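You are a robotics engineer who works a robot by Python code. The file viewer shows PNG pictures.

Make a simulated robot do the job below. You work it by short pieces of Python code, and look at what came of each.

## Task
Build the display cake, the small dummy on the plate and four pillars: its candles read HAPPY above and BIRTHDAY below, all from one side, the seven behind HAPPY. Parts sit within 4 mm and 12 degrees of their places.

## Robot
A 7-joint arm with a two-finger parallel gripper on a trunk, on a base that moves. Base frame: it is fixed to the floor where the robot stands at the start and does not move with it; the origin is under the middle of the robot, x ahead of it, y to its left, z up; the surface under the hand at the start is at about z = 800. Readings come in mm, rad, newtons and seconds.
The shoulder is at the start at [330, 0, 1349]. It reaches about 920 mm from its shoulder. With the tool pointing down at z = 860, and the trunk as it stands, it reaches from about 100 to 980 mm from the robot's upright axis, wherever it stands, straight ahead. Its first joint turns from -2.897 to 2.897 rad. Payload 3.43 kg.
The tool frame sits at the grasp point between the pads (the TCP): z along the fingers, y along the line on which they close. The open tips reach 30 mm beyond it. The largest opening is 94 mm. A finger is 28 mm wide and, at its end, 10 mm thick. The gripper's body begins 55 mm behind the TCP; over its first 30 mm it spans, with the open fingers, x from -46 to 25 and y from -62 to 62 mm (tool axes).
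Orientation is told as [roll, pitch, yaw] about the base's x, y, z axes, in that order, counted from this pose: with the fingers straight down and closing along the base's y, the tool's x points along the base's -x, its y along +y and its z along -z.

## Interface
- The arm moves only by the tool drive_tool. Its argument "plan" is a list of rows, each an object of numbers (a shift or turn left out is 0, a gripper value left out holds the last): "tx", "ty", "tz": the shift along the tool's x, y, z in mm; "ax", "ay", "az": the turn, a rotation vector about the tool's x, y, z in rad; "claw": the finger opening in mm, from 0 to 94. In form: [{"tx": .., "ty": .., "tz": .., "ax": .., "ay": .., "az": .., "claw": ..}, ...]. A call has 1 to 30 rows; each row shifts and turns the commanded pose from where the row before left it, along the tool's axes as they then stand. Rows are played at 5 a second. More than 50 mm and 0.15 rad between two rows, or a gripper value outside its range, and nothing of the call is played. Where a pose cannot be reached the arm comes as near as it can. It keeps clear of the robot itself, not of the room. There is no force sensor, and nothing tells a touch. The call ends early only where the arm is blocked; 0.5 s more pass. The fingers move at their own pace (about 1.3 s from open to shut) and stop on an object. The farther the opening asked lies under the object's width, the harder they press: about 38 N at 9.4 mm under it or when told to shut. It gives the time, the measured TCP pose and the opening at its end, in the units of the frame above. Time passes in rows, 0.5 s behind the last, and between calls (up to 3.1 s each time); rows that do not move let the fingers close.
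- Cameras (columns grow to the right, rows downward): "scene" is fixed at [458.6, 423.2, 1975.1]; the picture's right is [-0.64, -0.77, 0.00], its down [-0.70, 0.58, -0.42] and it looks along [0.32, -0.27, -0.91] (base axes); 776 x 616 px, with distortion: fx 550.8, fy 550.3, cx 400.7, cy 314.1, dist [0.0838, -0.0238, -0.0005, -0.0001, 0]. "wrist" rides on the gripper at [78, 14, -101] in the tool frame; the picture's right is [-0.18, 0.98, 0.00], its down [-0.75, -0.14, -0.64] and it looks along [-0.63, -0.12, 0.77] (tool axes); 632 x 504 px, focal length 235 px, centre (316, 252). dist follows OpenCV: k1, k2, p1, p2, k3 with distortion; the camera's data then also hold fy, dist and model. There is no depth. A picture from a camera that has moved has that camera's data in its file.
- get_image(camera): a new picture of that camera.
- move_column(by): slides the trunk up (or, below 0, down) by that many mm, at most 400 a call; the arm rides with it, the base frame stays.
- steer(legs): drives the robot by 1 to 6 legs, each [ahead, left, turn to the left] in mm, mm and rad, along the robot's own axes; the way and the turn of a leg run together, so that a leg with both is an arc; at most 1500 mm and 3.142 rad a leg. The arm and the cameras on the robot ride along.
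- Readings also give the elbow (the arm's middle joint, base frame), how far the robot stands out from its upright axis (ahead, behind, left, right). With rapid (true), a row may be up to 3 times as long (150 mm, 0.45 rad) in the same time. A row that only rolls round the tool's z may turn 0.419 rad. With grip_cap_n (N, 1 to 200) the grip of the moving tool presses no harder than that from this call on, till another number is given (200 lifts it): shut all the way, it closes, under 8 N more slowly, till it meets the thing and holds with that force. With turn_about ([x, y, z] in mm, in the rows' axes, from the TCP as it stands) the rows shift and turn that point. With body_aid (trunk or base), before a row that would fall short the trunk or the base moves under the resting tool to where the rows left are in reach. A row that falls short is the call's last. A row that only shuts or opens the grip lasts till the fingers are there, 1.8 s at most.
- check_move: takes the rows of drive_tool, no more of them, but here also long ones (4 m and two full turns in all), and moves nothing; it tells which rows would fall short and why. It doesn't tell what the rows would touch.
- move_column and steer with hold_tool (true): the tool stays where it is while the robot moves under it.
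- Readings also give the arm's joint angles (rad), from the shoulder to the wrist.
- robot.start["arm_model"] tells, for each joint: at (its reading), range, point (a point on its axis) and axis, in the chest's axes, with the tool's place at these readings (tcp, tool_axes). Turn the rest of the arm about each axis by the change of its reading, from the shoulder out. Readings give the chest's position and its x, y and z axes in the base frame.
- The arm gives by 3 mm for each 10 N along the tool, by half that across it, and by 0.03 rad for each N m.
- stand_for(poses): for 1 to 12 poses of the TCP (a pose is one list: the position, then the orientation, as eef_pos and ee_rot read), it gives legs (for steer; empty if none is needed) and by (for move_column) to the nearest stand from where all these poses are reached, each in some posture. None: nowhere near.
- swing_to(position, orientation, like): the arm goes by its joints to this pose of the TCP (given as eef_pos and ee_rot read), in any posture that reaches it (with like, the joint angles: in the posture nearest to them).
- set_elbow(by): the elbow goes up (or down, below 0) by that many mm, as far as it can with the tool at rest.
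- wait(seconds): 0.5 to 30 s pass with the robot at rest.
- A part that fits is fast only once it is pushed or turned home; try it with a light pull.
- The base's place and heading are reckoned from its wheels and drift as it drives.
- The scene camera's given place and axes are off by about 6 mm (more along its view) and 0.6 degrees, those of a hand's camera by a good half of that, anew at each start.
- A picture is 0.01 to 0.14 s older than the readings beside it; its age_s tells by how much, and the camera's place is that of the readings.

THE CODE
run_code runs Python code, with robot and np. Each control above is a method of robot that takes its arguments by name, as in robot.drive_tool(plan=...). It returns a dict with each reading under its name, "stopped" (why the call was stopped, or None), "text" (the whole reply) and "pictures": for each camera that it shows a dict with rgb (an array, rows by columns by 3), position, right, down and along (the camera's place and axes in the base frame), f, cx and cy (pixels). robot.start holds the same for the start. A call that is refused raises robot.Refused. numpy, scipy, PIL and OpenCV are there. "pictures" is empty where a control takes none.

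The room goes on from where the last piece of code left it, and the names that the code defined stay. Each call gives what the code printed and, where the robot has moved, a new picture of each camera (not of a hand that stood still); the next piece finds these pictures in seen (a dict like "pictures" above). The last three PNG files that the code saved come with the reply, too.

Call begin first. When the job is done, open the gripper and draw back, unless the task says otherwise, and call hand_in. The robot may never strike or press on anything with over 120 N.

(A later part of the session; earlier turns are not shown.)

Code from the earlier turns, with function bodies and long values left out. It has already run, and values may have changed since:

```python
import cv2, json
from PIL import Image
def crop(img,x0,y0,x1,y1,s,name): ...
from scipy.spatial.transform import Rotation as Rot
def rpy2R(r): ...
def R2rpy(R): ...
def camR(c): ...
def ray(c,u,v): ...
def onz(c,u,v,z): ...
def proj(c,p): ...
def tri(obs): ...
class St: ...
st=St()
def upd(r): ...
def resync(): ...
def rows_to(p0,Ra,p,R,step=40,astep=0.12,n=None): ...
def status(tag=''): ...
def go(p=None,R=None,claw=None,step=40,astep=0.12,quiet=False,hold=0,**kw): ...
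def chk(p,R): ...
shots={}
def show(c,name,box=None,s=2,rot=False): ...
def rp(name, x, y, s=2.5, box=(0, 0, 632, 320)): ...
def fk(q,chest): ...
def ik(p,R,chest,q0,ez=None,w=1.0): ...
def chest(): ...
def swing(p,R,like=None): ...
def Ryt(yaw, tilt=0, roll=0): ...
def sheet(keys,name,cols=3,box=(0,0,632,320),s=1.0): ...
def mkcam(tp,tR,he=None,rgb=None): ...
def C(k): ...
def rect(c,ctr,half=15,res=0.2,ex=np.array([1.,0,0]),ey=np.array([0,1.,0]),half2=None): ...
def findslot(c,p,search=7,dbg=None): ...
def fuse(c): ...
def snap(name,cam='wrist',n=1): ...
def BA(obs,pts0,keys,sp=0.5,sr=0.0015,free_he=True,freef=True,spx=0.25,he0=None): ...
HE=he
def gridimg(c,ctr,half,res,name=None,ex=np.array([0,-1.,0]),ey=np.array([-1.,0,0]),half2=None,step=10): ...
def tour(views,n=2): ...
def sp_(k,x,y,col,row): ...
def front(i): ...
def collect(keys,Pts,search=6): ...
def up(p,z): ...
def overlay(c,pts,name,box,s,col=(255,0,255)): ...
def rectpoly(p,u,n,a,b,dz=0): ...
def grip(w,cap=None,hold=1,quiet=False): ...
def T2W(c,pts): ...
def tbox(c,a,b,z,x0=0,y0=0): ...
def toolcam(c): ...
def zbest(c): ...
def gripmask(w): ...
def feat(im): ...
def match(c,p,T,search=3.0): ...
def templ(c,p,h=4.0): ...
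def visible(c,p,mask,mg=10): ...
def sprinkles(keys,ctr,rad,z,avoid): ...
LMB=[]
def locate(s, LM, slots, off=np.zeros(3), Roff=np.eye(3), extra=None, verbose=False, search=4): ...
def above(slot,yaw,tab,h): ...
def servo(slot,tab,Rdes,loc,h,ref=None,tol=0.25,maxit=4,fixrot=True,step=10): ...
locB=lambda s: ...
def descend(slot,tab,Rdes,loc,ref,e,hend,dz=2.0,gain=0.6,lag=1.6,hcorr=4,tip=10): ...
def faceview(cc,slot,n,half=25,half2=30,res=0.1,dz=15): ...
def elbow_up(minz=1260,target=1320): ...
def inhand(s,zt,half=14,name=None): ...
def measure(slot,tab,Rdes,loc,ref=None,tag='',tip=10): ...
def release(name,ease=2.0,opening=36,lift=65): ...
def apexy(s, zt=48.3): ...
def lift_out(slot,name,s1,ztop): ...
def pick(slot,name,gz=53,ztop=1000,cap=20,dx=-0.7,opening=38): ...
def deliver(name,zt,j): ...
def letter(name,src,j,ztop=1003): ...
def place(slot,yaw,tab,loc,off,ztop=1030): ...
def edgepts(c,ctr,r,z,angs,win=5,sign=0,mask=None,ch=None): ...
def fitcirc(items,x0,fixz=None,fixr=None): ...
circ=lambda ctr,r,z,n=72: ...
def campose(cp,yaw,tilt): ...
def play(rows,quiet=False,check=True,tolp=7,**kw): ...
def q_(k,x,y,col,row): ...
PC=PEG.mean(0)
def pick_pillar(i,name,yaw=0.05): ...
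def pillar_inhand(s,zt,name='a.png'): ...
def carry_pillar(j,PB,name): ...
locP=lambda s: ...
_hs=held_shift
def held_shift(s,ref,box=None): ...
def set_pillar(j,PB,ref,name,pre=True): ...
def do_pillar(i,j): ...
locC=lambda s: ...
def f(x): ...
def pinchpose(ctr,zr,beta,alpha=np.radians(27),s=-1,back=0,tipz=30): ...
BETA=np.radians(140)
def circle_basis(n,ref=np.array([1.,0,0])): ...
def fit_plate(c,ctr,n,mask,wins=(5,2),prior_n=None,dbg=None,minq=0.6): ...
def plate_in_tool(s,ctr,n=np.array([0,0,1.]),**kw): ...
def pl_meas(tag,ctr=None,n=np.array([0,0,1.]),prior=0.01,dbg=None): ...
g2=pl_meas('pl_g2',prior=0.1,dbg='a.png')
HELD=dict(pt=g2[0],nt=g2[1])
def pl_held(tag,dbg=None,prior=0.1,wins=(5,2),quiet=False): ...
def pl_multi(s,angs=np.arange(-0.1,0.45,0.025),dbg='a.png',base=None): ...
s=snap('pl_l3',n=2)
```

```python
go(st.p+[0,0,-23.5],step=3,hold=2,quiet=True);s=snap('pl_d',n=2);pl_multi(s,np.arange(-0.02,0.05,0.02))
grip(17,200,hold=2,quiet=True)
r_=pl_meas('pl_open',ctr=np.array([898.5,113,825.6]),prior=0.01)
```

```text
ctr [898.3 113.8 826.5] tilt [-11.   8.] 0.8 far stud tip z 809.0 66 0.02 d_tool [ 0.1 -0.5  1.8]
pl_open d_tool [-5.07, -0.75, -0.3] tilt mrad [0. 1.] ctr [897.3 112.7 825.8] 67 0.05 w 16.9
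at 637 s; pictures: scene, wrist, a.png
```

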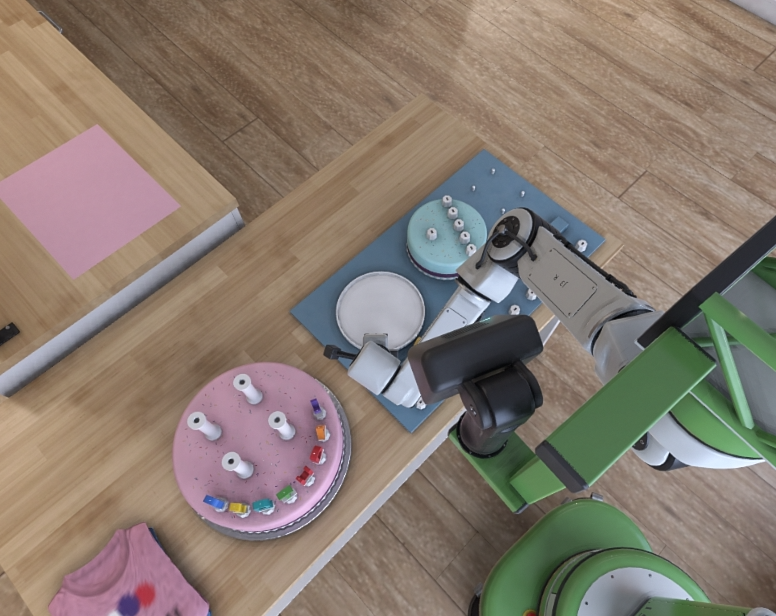

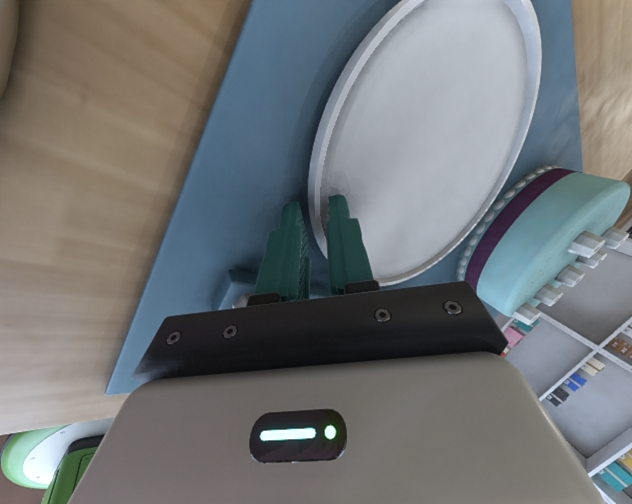

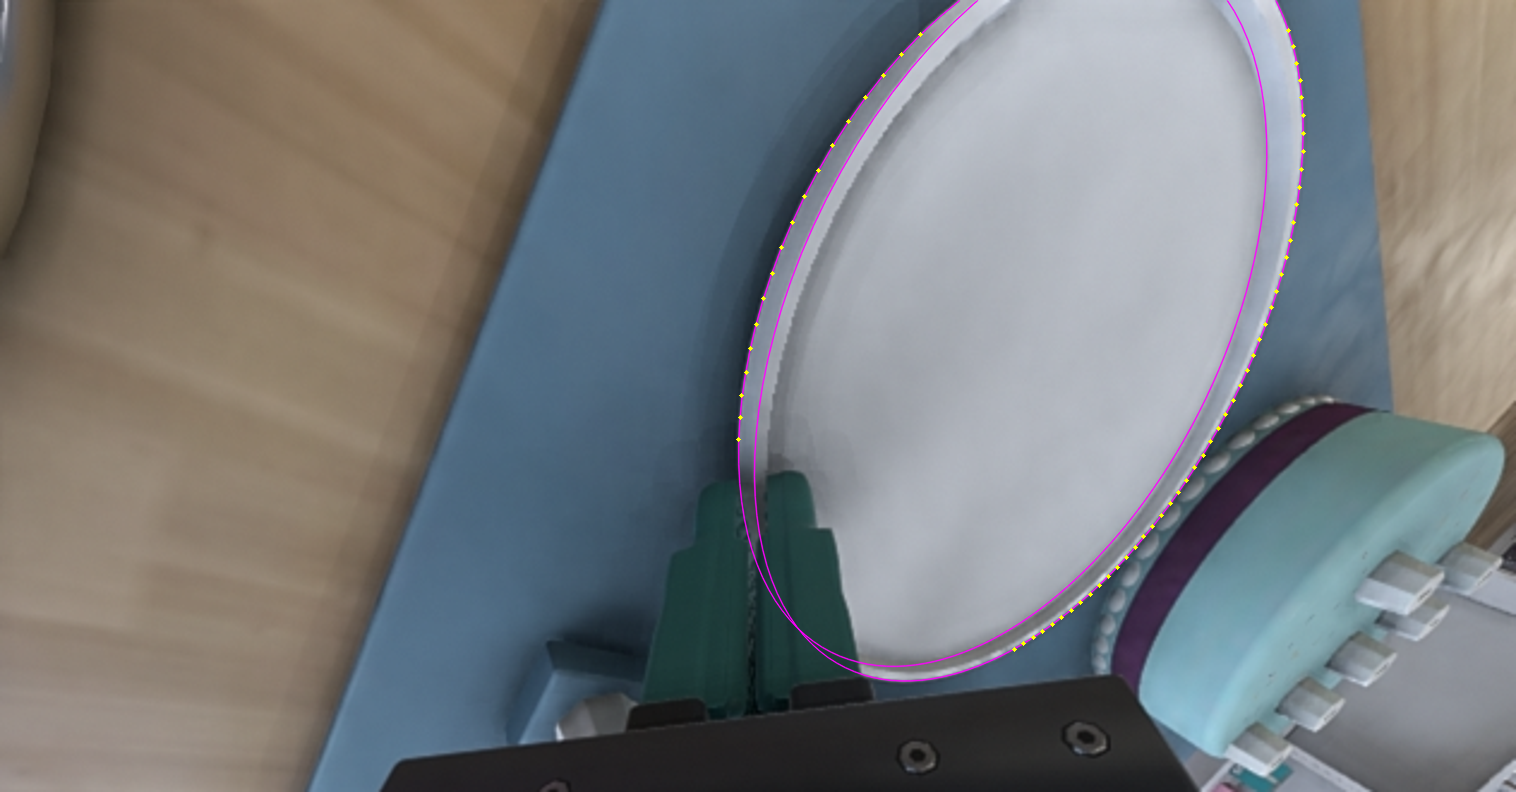

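```python
go(st.p-st.R[:,2]*45,step=15,quiet=True)
PLc=np.array([897.6,112.8,825.5])
def pinch2(ctr,zr,beta,alpha,s=1,deep=3.7,noff=0):
    er=np.array([np.cos(beta),np.sin(beta),0]);ez=np.array([0,0,1.])
    d=-np.sin(alpha)*er-np.cos(alpha)*ez;n=np.cos(alpha)*er-np.sin(alpha)*ez
    R=np.stack([np.cross(s*n,d),s*n,d],1)
    M=np.array([ctr[0],ctr[1],zr-4.75])+100.3*er
    return M+noff*n-(30.5-deep)*d,R
AL=np.radians(47)
for ctr,zr in((PLc,825.5),(PLc,1050),(PC,1040),(PC,1006)):
    p,R=pinch2(ctr,zr,BETA,AL);q,e,el=ik(p,R,chest(),np.array([0.43,1.22,-2.38,1.86,0.61,-1.38,1.0]));_,_,pts,_=fk(q,chest())
    print(p,np.round(q,2).tolist(),round(e,1),'elbow',el,'wrist',pts[5],'cam',p+R@HE['p'])
p,R=pinch2(PLc,825.5,BETA,AL)
for x in(-46,25):
    for z in(-55,-85): print(p+R@[x,62,z])
go([880,150,1010],Ryt(3.6),quiet=True)
go([880,150,1010],Ryt(2.2),quiet=True,astep=0.14)
go([870,160,1000],Ryt(BETA-np.pi/2),astep=0.14)
```

```text
[805.8 189.9 839. ] [0.3, 1.09, -2.47, 1.7, 0.41, -1.63, 1.18] 0.0 elbow [ 698.    18.5 1188.8] wrist [691.  286.2 978.9] cam [690.7 182.1 897.4]
[ 805.8  189.9 1063.5] [0.31, 1.63, -2.32, 2.3, 0.83, -1.78, 1.3] 0.0 elbow [ 753.2    2.8 1385.5] wrist [ 691.   286.2 1203.4] cam [ 690.7  182.1 1121.9]
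[ 736.9  568.9 1053.5] [-0.72, 1.51, -2.14, 1.27, 1.35, -1.76, 1.17] 0.0 elbow [ 646.7  357.1 1345.1] wrist [ 622.1  665.2 1193.4] cam [ 621.8  561.1 1111.9]
[ 736.9  568.9 1019.5] [-0.74, 1.42, -2.12, 1.19, 1.27, -1.75, 1.15] 0.0 elbow [ 638.7  357.6 1312.8] wrist [ 622.1  665.2 1159.4] cam [ 621.8  561.1 1077.9]
[772.1 278.1 831.2]
[755.3 292.2 851.7]
[726.5 223.8 831.2]
[709.7 237.9 851.7]
 t 644.0 pos [869.8, 160.1, 1000.4] rot [0.001, -0.004, 0.871] w 16.9 err [-0.2  0.1  0.4] [ 4. -2. -2.] q [0.74, 0.94, -1.58, 1.9, 0.96, -1.75, 0.22]
at 644 s; pictures: scene, wrist
```

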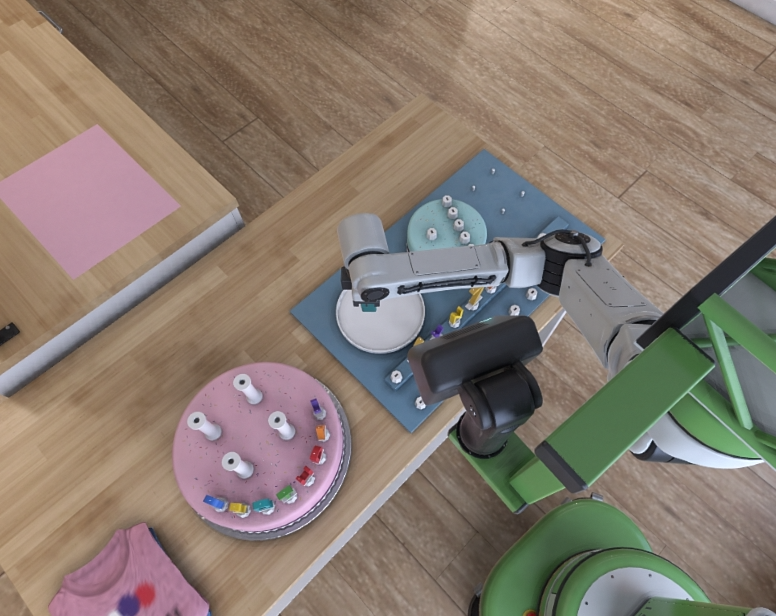

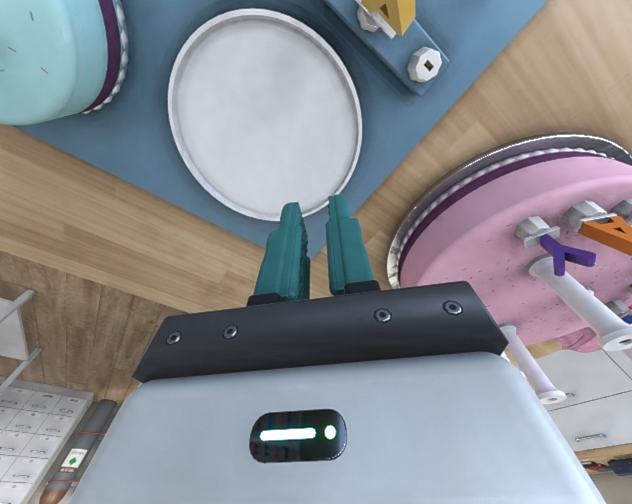

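```python
elbow_up(1300,1330);print(st.r['elbow'])
pg,Rg=pinch2(PLc,825.5,BETA,AL,noff=-0.7)
PT_des=Rg.T@(PLc-pg);print(PT_des)
go(pg+[15,-10,110],Rg,astep=0.08,claw=14);print(st.r['elbow'])
go(pg+[-6,5,40],Rg,step=15,hold=1);print(st.r['elbow'])
go(pg-Rg[:,2]*18,Rg,step=10,hold=2)
pt,nt,ct,nn,s=pl_meas('pl_h2',dbg='a.png')
```

```text
[702.7, -107.8, 1337.3]
[  0.  -71.2  96.9]
 t 648.5 pos [822.4, 180.8, 948.7] rot [-0.818, -0.001, 0.873] w 14.0 err [ 1.3  1.2 -0.8] [2. 1. 0.] q [0.34, 1.35, -2.42, 2.01, 0.56, -1.72, 1.19] 
[731.9, -6.7, 1278.5]
 t 650.0 pos [800.7, 196.4, 879.6] rot [-0.821, -0.003, 0.873] w 14.0 err [0.6 1.8 0.1] [ 2. -2.  0.] q [0.26, 1.2, -2.48, 1.84, 0.51, -1.68, 1.24] 
[718.1, 21.1, 1228.7]
 t 651.4 pos [797.6, 198.1, 853.7] rot [-0.821, -0.003, 0.873] w 14.0 err [1.6 0.1 1.9] [ 2. -2.  0.] q [0.25, 1.14, -2.49, 1.76, 0.48, -1.66, 1.24] 
pl_h2 d_tool [0.81, -1.06, 18.35] tilt mrad [-3. -1.] ctr [898.3 112.3 826.6] 44 0.07 w 14.0
at 651 s; pictures: scene, wrist, a.png
```

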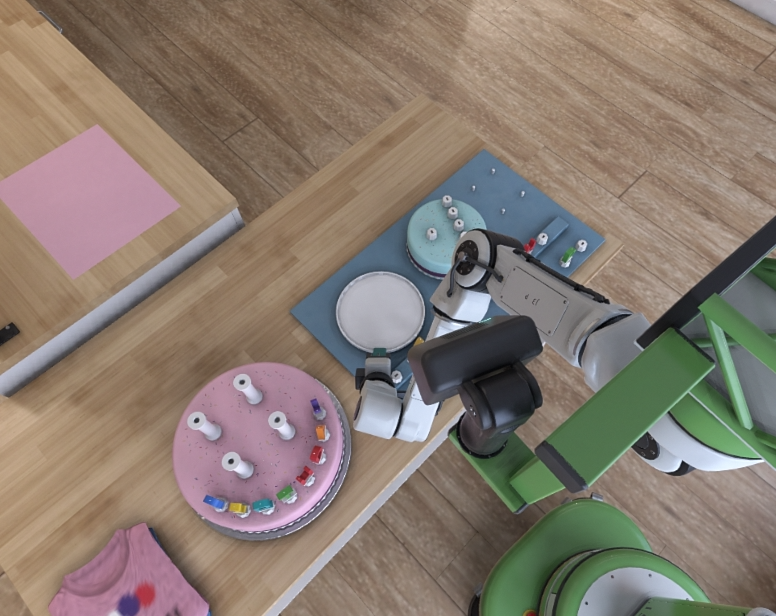

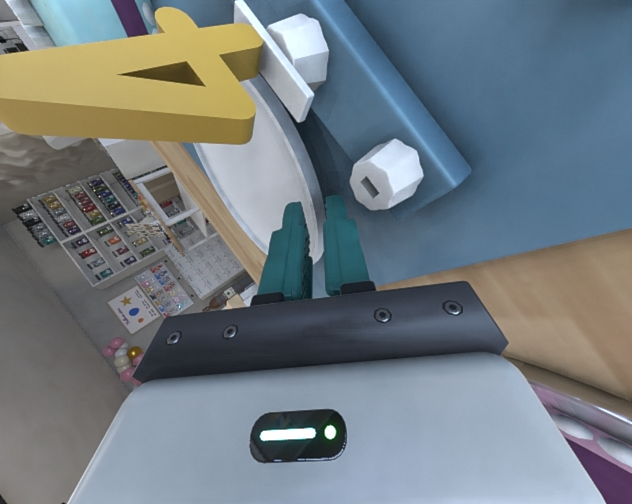

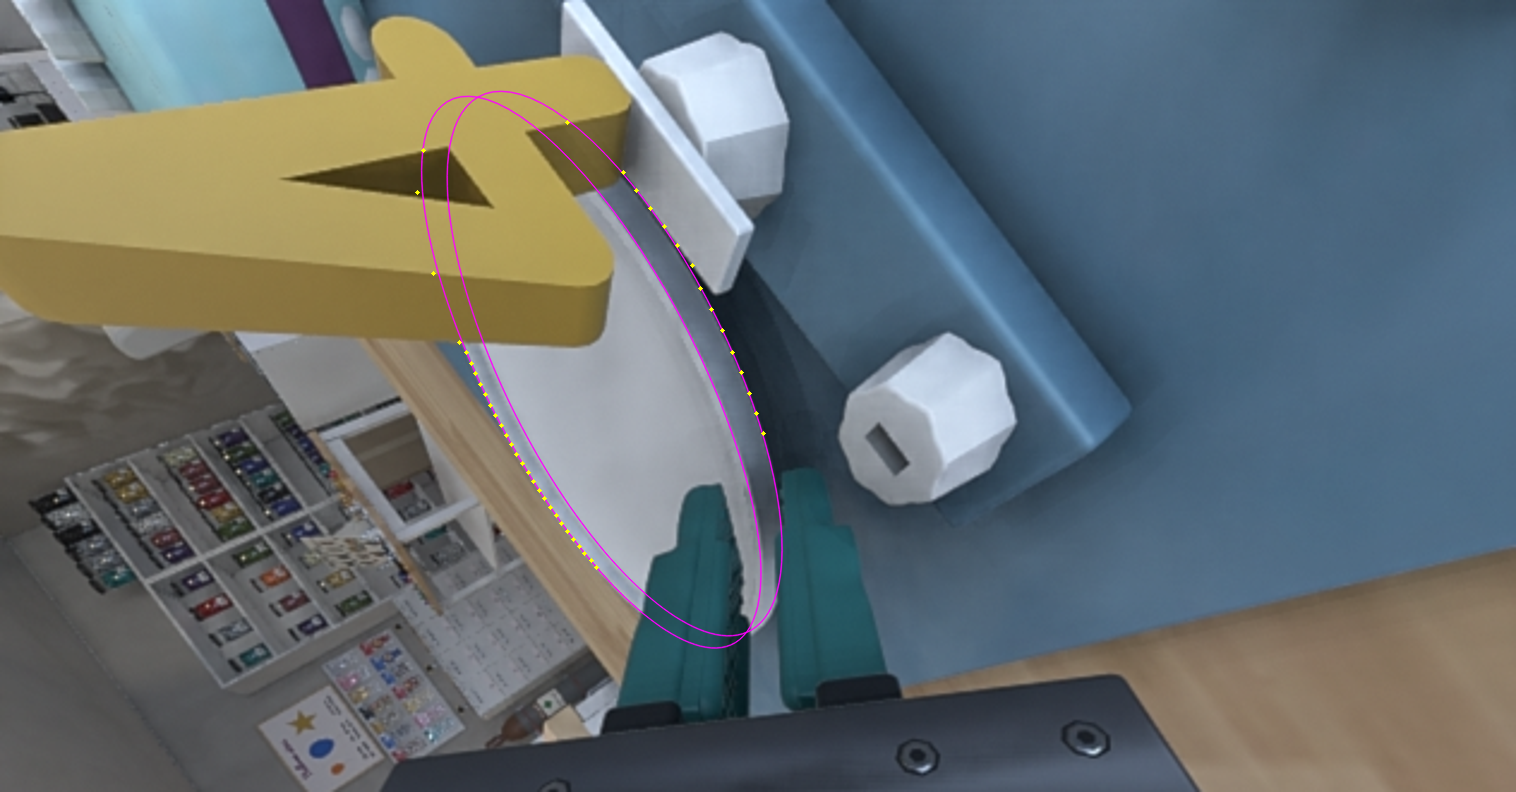

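```python
e=pt-PT_des
for back in (7,2,0,0):
    d=e-[0,0.2,back];d[0]*=0.5
    go(st.p+st.R@d,step=5,hold=2,quiet=True);pt,nt,ct,nn,s=pl_meas('pl_pre2',prior=0.002);e=pt-PT_des
    print('   read vs goal',Rg.T@(s['ap']-pg),'lag',Rg.T@(s['ap']-st.p))
    if back==0 and np.abs(e-[0,0.2,0])[1:].max()<0.5: break
grip(0,200,hold=3,quiet=True);g2=pl_meas('pl_g3',prior=0.1,dbg='a.png')
Image.fromarray(np.hstack([overlay(toolcam(shots[k]),[],None,(275,160,365,250),8) for k in ('pl_pre2','pl_g3')])).save('b.png')
```

```text
pl_pre2 d_tool [-2.25, -1.19, 11.58] tilt mrad [-16.   2.] ctr [903.  111.7 823.2] 47 0.12 w 14.0
   read vs goal [-0.4 -0.5 -6.5] lag [-0.8  0.8  0.2]
pl_pre2 d_tool [1.82, 0.94, -0.86] tilt mrad [-1.  1.] ctr [898.  111.7 826.1] 45 0.11 w 13.7
   read vs goal [-1.1 -2.4  1. ] lag [-0.4  0.3 -1.9]
pl_pre2 d_tool [1.36, 1.0, -0.41] tilt mrad [-2.  0.] ctr [898.6 111.8 825.9] 47 0.15 w 13.8
   read vs goal [-1.1 -2.5  1. ] lag [-1.3 -0.5 -1.1]
pl_pre2 d_tool [1.06, 1.3, -0.8] tilt mrad [ 0. -1.] ctr [898.3 112.3 826.1] 41 0.1 w 13.7
   read vs goal [-1.1 -2.4  0.9] lag [-2.  -1.3 -0.7]
pl_g3 d_tool [-1.22, -2.19, 3.99] tilt mrad [-13.   1.] ctr [903.6 109.  823.6] 45 0.08 w 7.4
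at 656 s; pictures: scene, wrist, a.png, b.png
```

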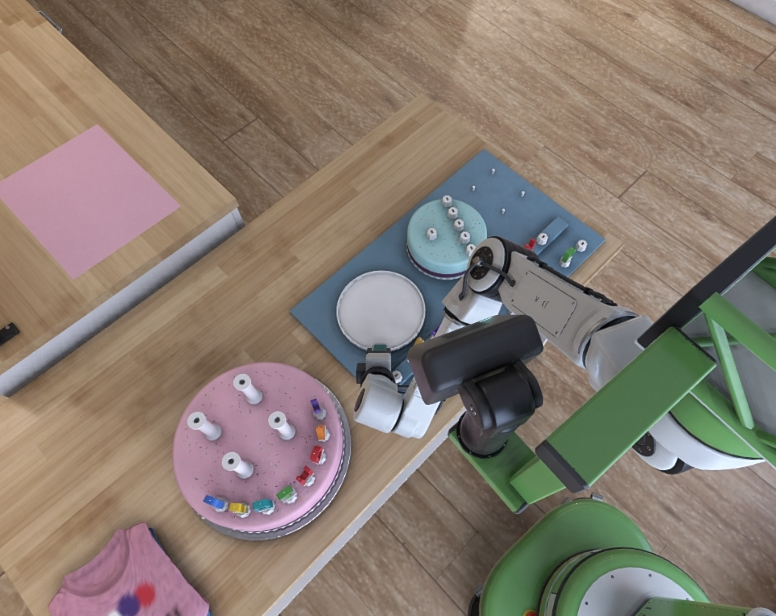

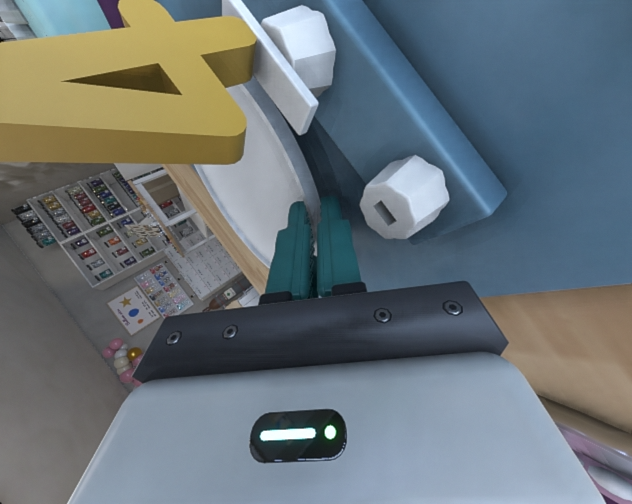

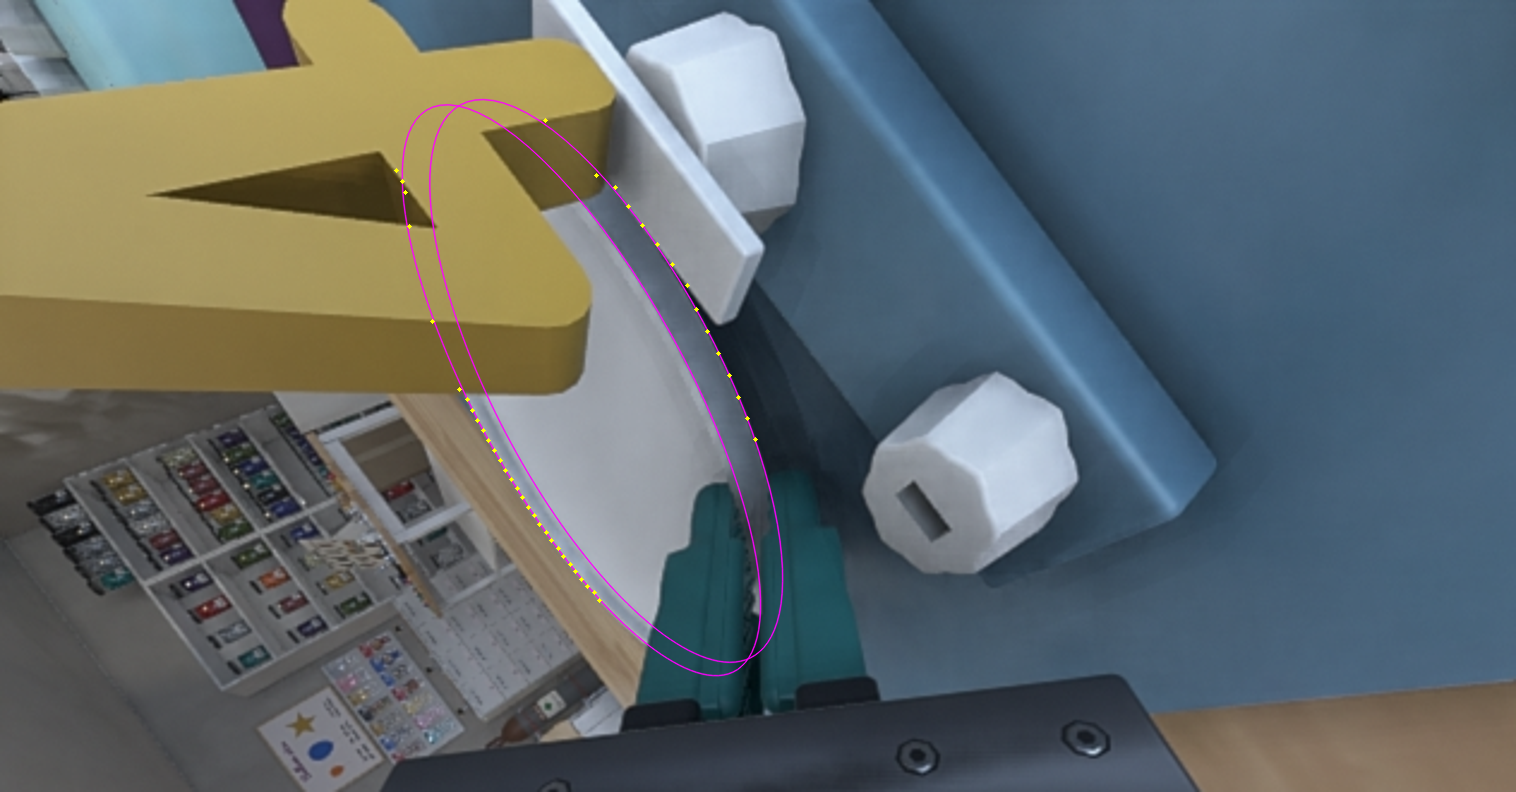

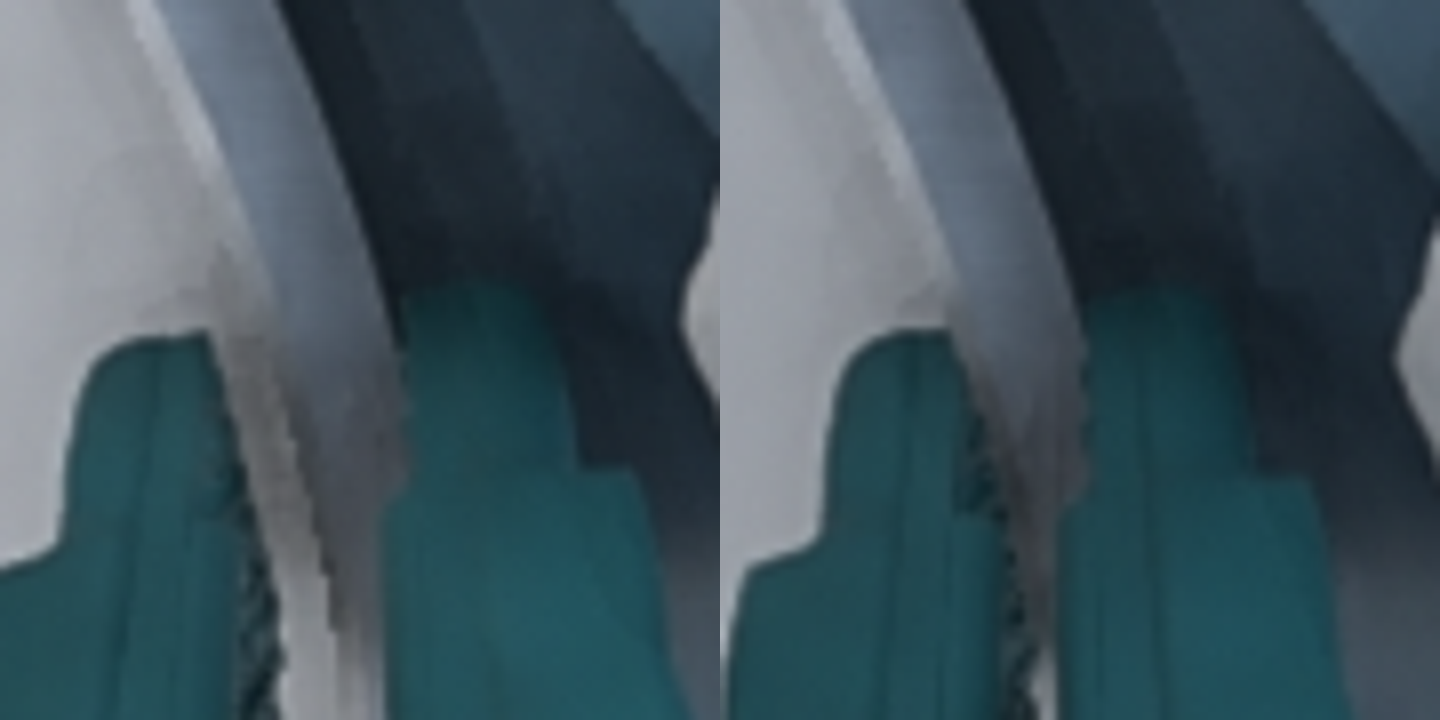

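```python
ims=[overlay(toolcam(shots['pl_g3']),[],None,(150,60,350,290),2.6)]
for dz in (5,7):
    go(st.p+[0,0,dz],step=2.5,hold=2);s=snap('pl_l4',n=2);ims.append(overlay(toolcam(s),[],None,(150,60,350,290),2.6))
for im in ims: im[::3,::52]=(255,0,0);im[::52,::3]=(255,0,0)
Image.fromarray(np.hstack(ims)).save('a.png')
```

```text
t 657.3 pos [808.4, 187.8, 844.0] rot [-0.816, -0.005, 0.872] w 7.4 err [ 1.3  0.2 -0.2] [ 7.  0. -1.] q [0.34, 1.07, -2.44, 1.7, 0.38, -1.65, 1.13] 
 t 658.5 pos [809.7, 187.5, 850.5] rot [-0.818, -0.001, 0.873] w 7.4 err [ 2.6 -0.1 -0.7] [2. 1. 0.] q [0.34, 1.08, -2.44, 1.73, 0.38, -1.67, 1.13]
at 659 s; pictures: scene, wrist, a.png
```

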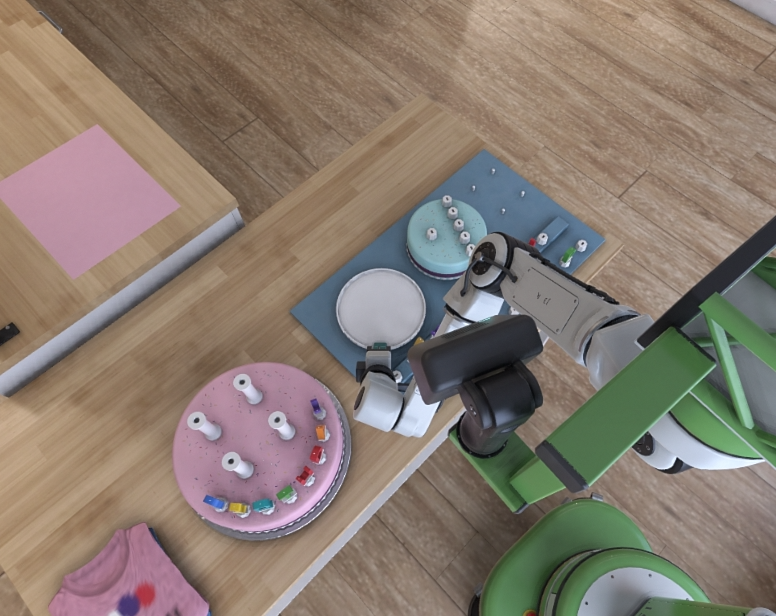

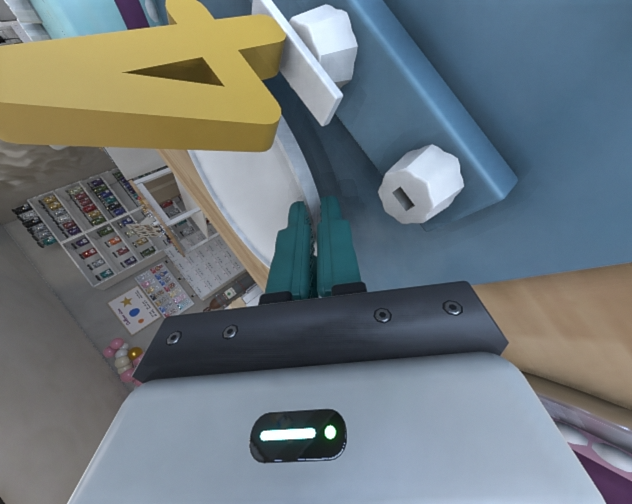

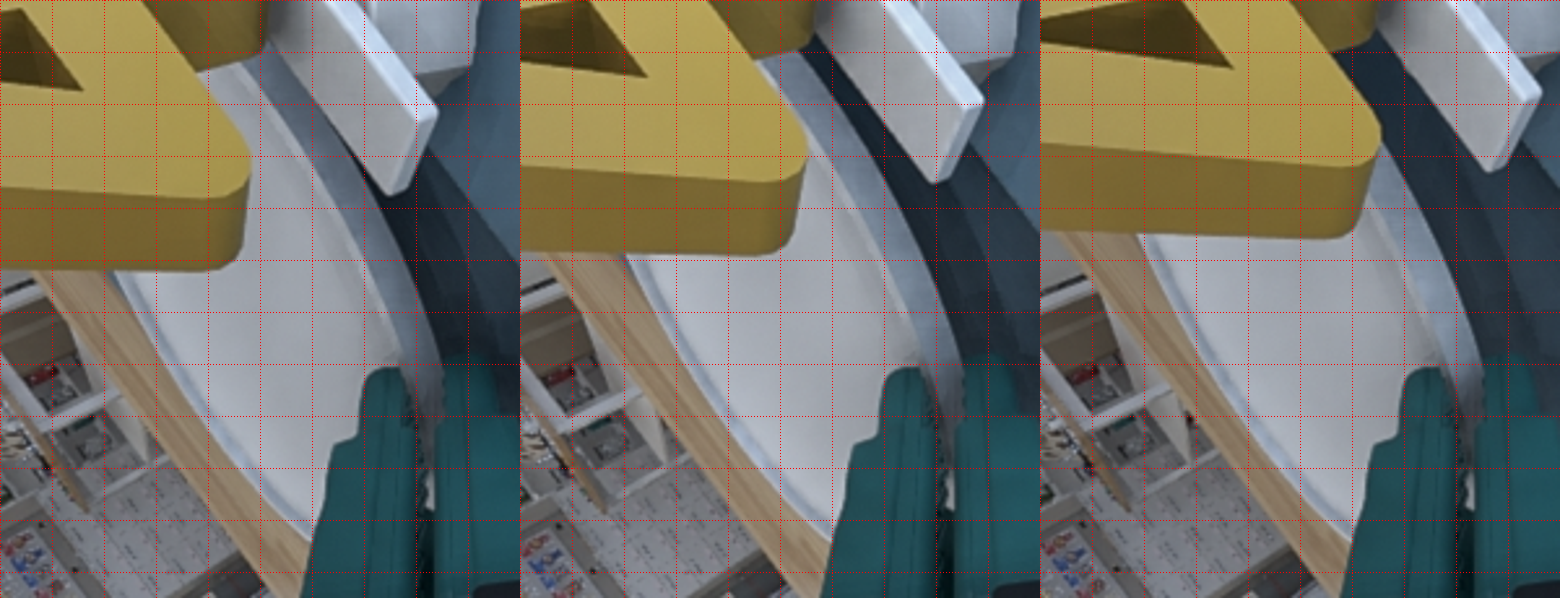

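```python
s_a=snap('pl_l5',n=2);r=robot.wait(seconds=4);upd(r);s_b=snap('pl_l6',n=2)
print('creep',_hs(s_b,s_a,(215,185,250,230)),st.r['width'])
if abs(_hs(s_b,s_a,(215,185,250,230))[0])<0.6:
    go(st.p+[0,0,30],step=5,hold=1);s=snap('m');print(_hs(s,s_a,(222,195,250,230)))
    go(st.p+[0,0,80],step=10,hold=3);s=snap('pl_l7',n=3)
    g2=(PT_des+[0,-1,2],Rg.T@np.array([0,0,1.]))
    pl_multi(s,np.arange(-0.06,0.061,0.02))
```

```text
creep (-0.25, 0.99) 7.4
 t 664.1 pos [807.6, 188.4, 879.7] rot [-0.818, -0.001, 0.873] w 7.4 err [ 0.5  0.8 -1.5] [2. 1. 0.] q [0.37, 1.12, -2.41, 1.82, 0.39, -1.73, 1.11] 
(-3.0, 0.96)
 t 666.4 pos [808.5, 187.1, 961.8] rot [-0.818, -0.001, 0.873] w 7.4 err [ 1.4 -0.5  0.6] [2. 1. 0.] q [0.43, 1.22, -2.31, 2.05, 0.46, -1.87, 1.06] 
ctr [900.  109.9 947.2] tilt [-0. -3.] 0.2 far stud tip z 928.6 77 0.05 d_tool [ 0.4  0.1 -1.5]
at 666 s; pictures: scene, wrist, a.png
```

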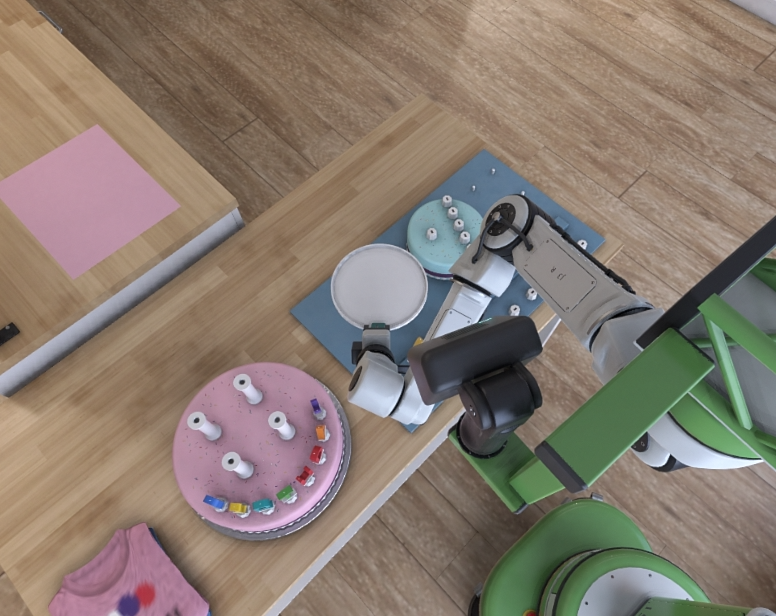

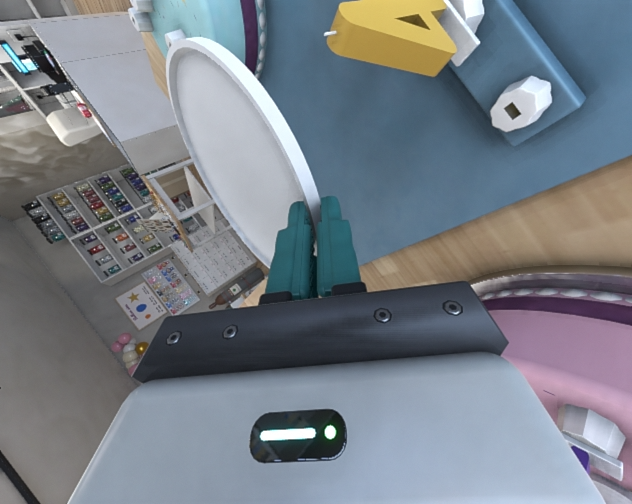

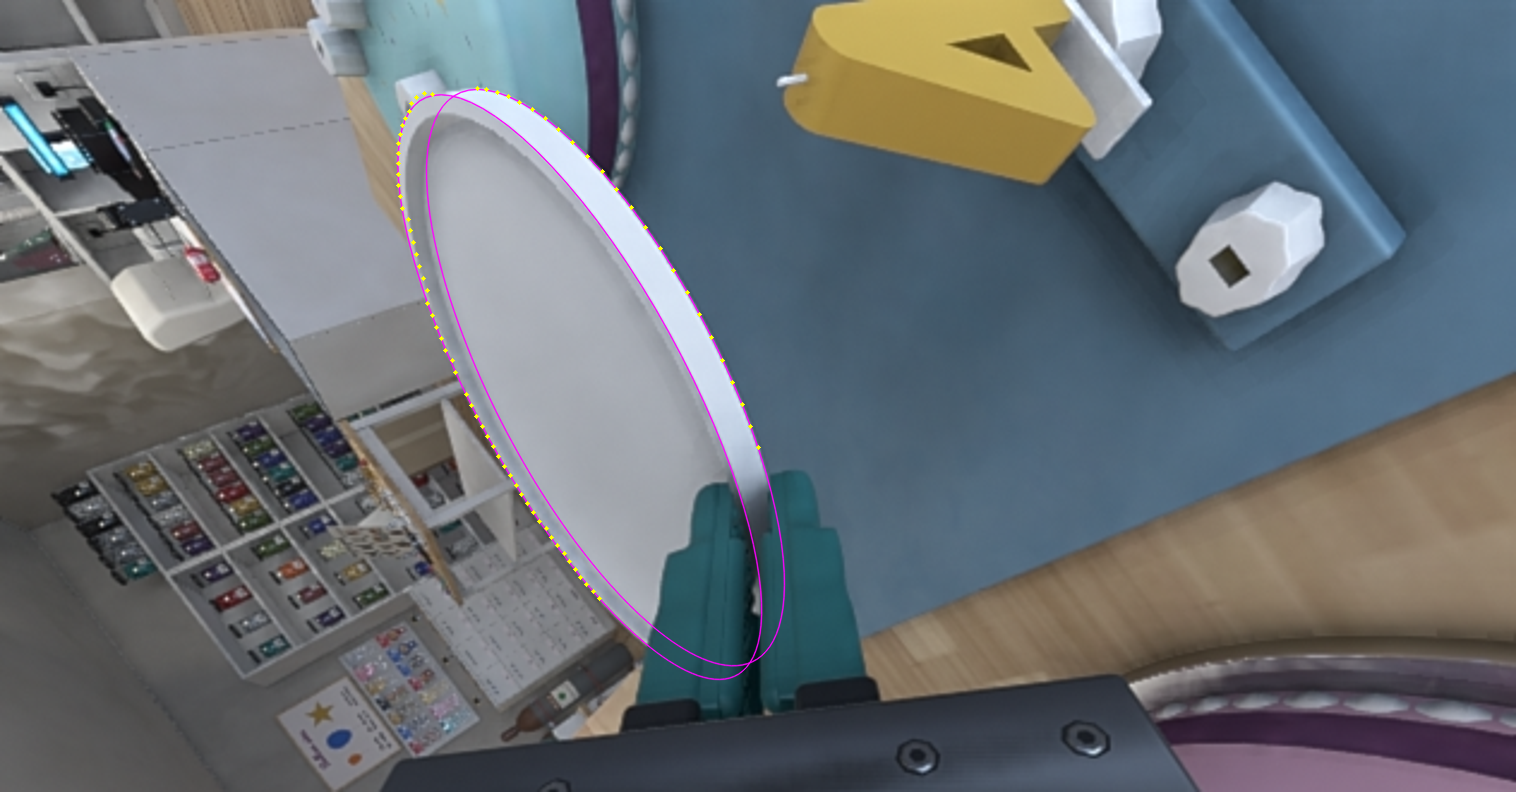

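```python
PTH,NTH=HELD['pt'].copy(),HELD['nt'].copy()
elbow_before=st.r['elbow'];print(elbow_before)
Rp=Rot.from_euler('z',np.radians(-0.3)).as_matrix()@Rg
OFF=np.array([-2.0,0.6,0.0])
def plate_goal(zr): return np.array([PC[0],PC[1],zr])-OFF-Rp@PTH
go(up(st.p,plate_goal(1045)[2]),step=12);print(st.r['elbow'])
go(plate_goal(1045),Rp,step=15,hold=3);print(st.r['elbow'])
s=snap('pl_o1',n=3)
def platemask(pt,nt,grow=6):
    m=np.zeros((504,632),np.uint8);a_,b_=circle_basis(nt);c=mkcam(np.zeros(3),np.eye(3))
    pts=[pt+nt*dz+(102.2+grow)*(a_*np.cos(t)+b_*np.sin(t)) for t in np.linspace(0,6.283,60) for dz in(0,-10)]
    cv2.fillConvexPoly(m,cv2.convexHull(proj(c,np.array(pts)).astype(np.int32)),1);return m
plm=platemask(PTH,NTH)
locPl=lambda s: locate(s,LMB,[],OFF,Roff=np.eye(3),extra=plm,search=5)
pt,nt,k,m=fit_plate(toolcam(s),PTH,NTH,gripmask(8),prior_n=0.1,dbg='a.png');print(pt-PTH,1000*(nt-NTH),k,m)
p_,R_,info=locPl(s);print(info,p_+R_@PTH-PC,1000*R_@NTH,1000*Rot.from_matrix(R_@Rp.T).as_rotvec())
```

```text
[710.8, -28.1, 1234.1]
 t 668.6 pos [807.1, 188.3, 1058.7] rot [-0.819, -0.005, 0.874] w 7.4 err [ 0.   0.7 -0. ] [ 5. -2.  1.] q [0.42, 1.44, -2.2, 2.28, 0.68, -1.95, 1.12] 
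[731.3, -32.9, 1317.0]
 t 674.6 pos [740.8, 569.9, 1059.3] rot [-0.825, 0.001, 0.862] w 7.4 err [1.7 0.5 0.6] [-4. -3. -5.] q [-0.7, 1.48, -2.06, 1.26, 1.29, -1.83, 1.15] 
[649.3, 350.8, 1331.5]
[-0.1  0.6 -1. ] [ 0.4 -3.7  4. ] 77 0.04553333574790739
{'n': 58, 'ns': 0, 'med': 0.06, 'dx': [-0.0, 0.3, -0.6, 1.3, 0.2, 3.3]} [  0.4   0.6 148.6] [  -4.3    1.2 1000. ] [-1.7 -3.2 -2.3]
at 675 s; pictures: scene, wrist, a.png
```

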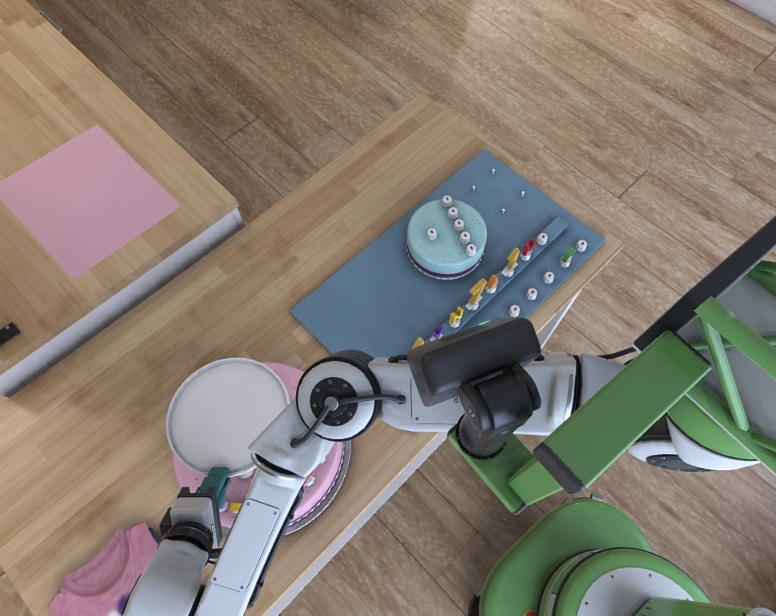

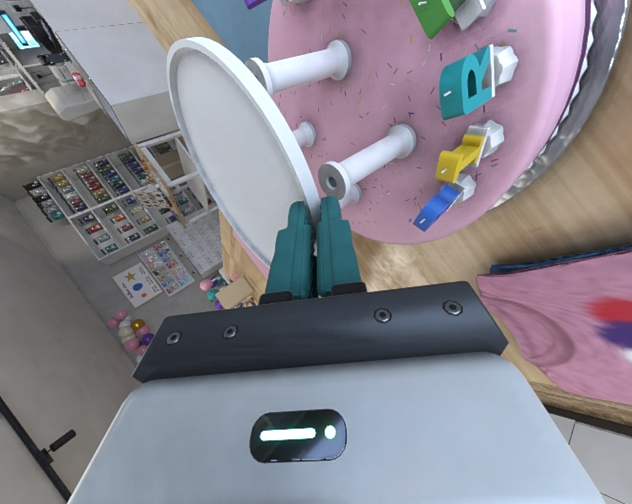

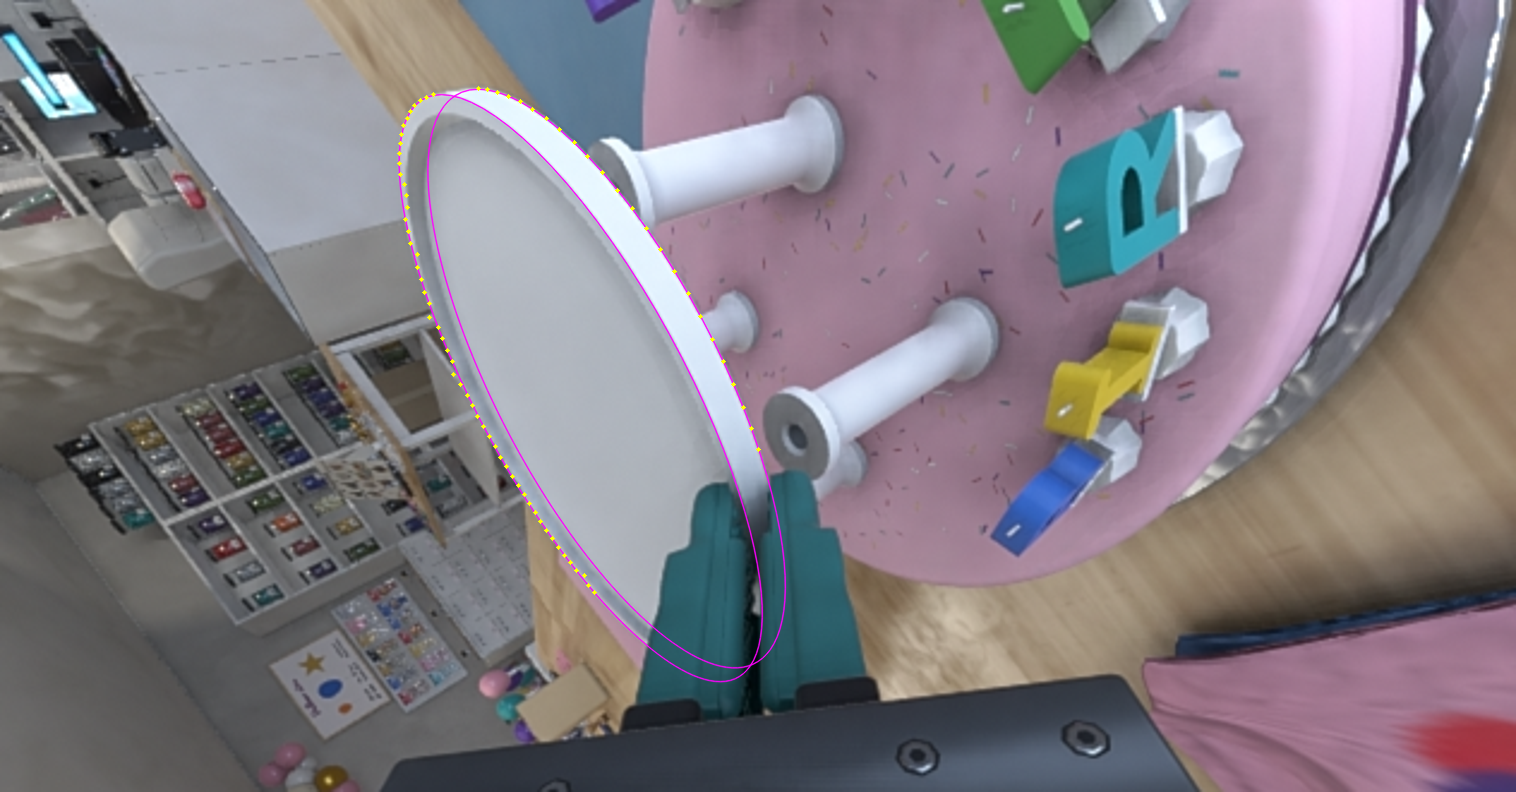

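```python
PTH=(PTH+pt)/2;NTH=(NTH+nt)/2;NTH/=np.linalg.norm(NTH)
SEAT=np.array([PC[0],PC[1],1005.6])
def pl_step():
    s=snap('m',n=1);p_,R_,info=locPl(s);assert info
    pt,nt,k,m=fit_plate(toolcam(s),PTH,NTH,gripmask(8),prior_n=0.05,wins=(4,2))
    e=p_+R_@PTH-SEAT;yaw=Rot.from_matrix(R_@Rg.T).as_rotvec()[2];dn=np.cross(NTH,nt)
    print('h%.1f'%e[2],e[:2],'stud yaw %.2f'%(50.1+np.degrees(yaw)),'tilt',np.round(1000*(R_@nt)[:2]),'inhand rot',np.round(1000*dn),'lag %.1f'%(p_[2]-st.p[2]),info['n'],st.r['width'])
    return e,p_[2]-st.p[2],dn
go(st.p+[0,0,-24],step=8,hold=2,quiet=True)
e,lag0,dn=pl_step()
while e[2]>-3:
    d=np.array([-0.6*e[0],-0.6*e[1],-1.5]) if e[2]>7 else np.array([0,0,-1.5])
    go(st.p+d,hold=1,quiet=True);e,lag,dn=pl_step()
    if lag-lag0>1.6 or np.abs(dn).max()>0.015: print('contact');break
```

```text
h15.6 [0.1 1.3] stud yaw 49.73 tilt [ 1. -5.] inhand rot [-4. -0.  0.] lag -0.3 50 7.4
h14.4 [-0.1  0.5] stud yaw 49.70 tilt [ 4. -7.] inhand rot [-5. -0.  0.] lag 0.4 43 7.4
h12.3 [ 0.8 -0. ] stud yaw 49.68 tilt [ 3. -7.] inhand rot [-4. -0.  0.] lag -0.2 46 7.4
h10.2 [-0.2 -0. ] stud yaw 49.66 tilt [ 3. -6.] inhand rot [-4. -0.  0.] lag -0.9 41 7.4
h9.4 [ 0.6 -0.4] stud yaw 49.68 tilt [ 3. -8.] inhand rot [-4. -0.  0.] lag -0.1 46 7.4
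h7.7 [-0.2 -0. ] stud yaw 49.74 tilt [ 4. -7.] inhand rot [-5. -0.  0.] lag -0.3 43 7.4
h6.0 [0.1 0.2] stud yaw 49.67 tilt [ 3. -6.] inhand rot [-3. -1.  1.] lag -0.5 40 7.4
h4.6 [ 0.  -0.3] stud yaw 49.71 tilt [ 4. -7.] inhand rot [-5. -0.  0.] lag -0.4 43 7.4
h2.7 [ 0. -0.] stud yaw 49.69 tilt [ 4. -7.] inhand rot [-5. -0.  0.] lag -0.9 42 7.4
h1.7 [0.2 0.3] stud yaw 49.71 tilt [ 4. -7.] inhand rot [-5. -0.  0.] lag -0.3 38 7.4
h0.0 [0.6 0.4] stud yaw 49.69 tilt [ 4. -6.] inhand rot [-5. -0.  0.] lag -0.5 41 7.4
h-0.3 [ 0.3 -0.1] stud yaw 49.79 tilt [ 2. -4.] inhand rot [-6. -0.  0.] lag 0.2 40 7.4
h-0.2 [-0.2  0.1] stud yaw 49.64 tilt [-4. -1.] inhand rot [-4. -0.  0.] lag 1.3 42 7.4
h-0.2 [0.  0.3] stud yaw 49.64 tilt [-6.  1.] inhand rot [-2. -1.  1.] lag 2.6 43 7.4
contact
at 683 s; pictures: scene, wrist
```

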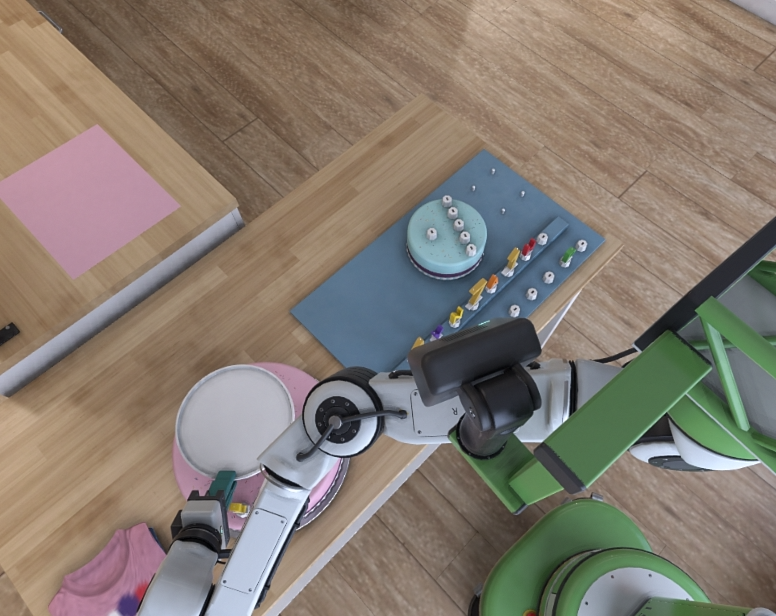

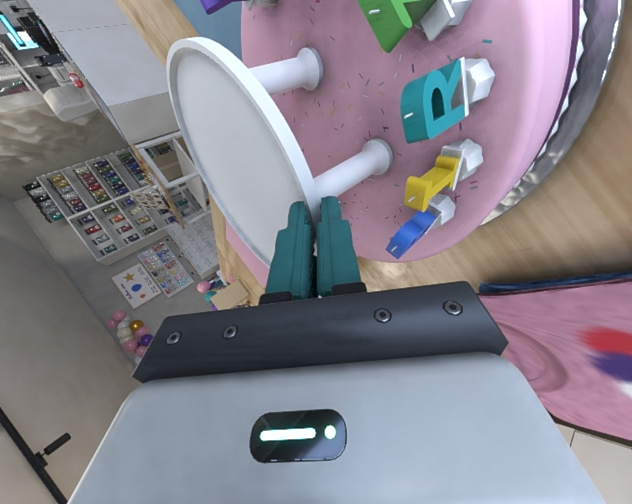

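```python
go(st.p+[0,0,2.6],hold=1,quiet=True);pl_step()
grip(17,hold=2,quiet=True)
go(st.p-st.R[:,2]*12,step=4,quiet=True);go(st.p-st.R[:,2]*20+[0,0,15],step=10,hold=2,quiet=True)
def check_plate(s):
    p_,R_,info=locate(s,LMB,[],OFF,search=5);c=mkcam(p_,R_,rgb=s['rgb'])
    ct,n,k,m=fit_plate(c,SEAT,np.array([0,0,1.]),gripmask(s['w']),prior_n=0.01,dbg='a.png');print(info,ct-SEAT,np.round(1000*n[:2]),k,round(m,2));return c,ct
check_plate(snap('pl_s1',n=2))
go(st.p+[0,0,50],step=20,quiet=True);print(st.r['elbow'])
go([740,520,1110],Ryt(0.5,-0.2),claw=50,hold=2);c,ct=check_plate(snap('pl_s2',n=2))
```

```text
h-0.4 [0.2 0.2] stud yaw 49.74 tilt [-2. -1.] inhand rot [-3. -0.  0.] lag 0.3 42 7.4
{'n': 38, 'ns': 0, 'med': 0.08, 'dx': [0.4, 0.3, -0.2, 0.5, -0.6, 1.7]} [-0.   0.4 -0.5] [ 0. -2.] 76 0.05
[649.1, 356.5, 1349.9]
 t 689.7 pos [741.7, 520.8, 1110.8] rot [0.001, -0.198, 0.494] w 49.7 err [1.7 0.8 0.8] [-0.  2. -6.] q [-0.1, 1.51, -1.75, 1.9, 1.25, -1.41, 1.55] 
{'n': 32, 'ns': 0, 'med': 0.05, 'dx': [0.3, -0.4, 0.0, 1.5, -1.1, 1.9]} [-0.1  0.6 -0.9] [1. 1.] 84 0.01
at 690 s; pictures: scene, wrist, a.png
```

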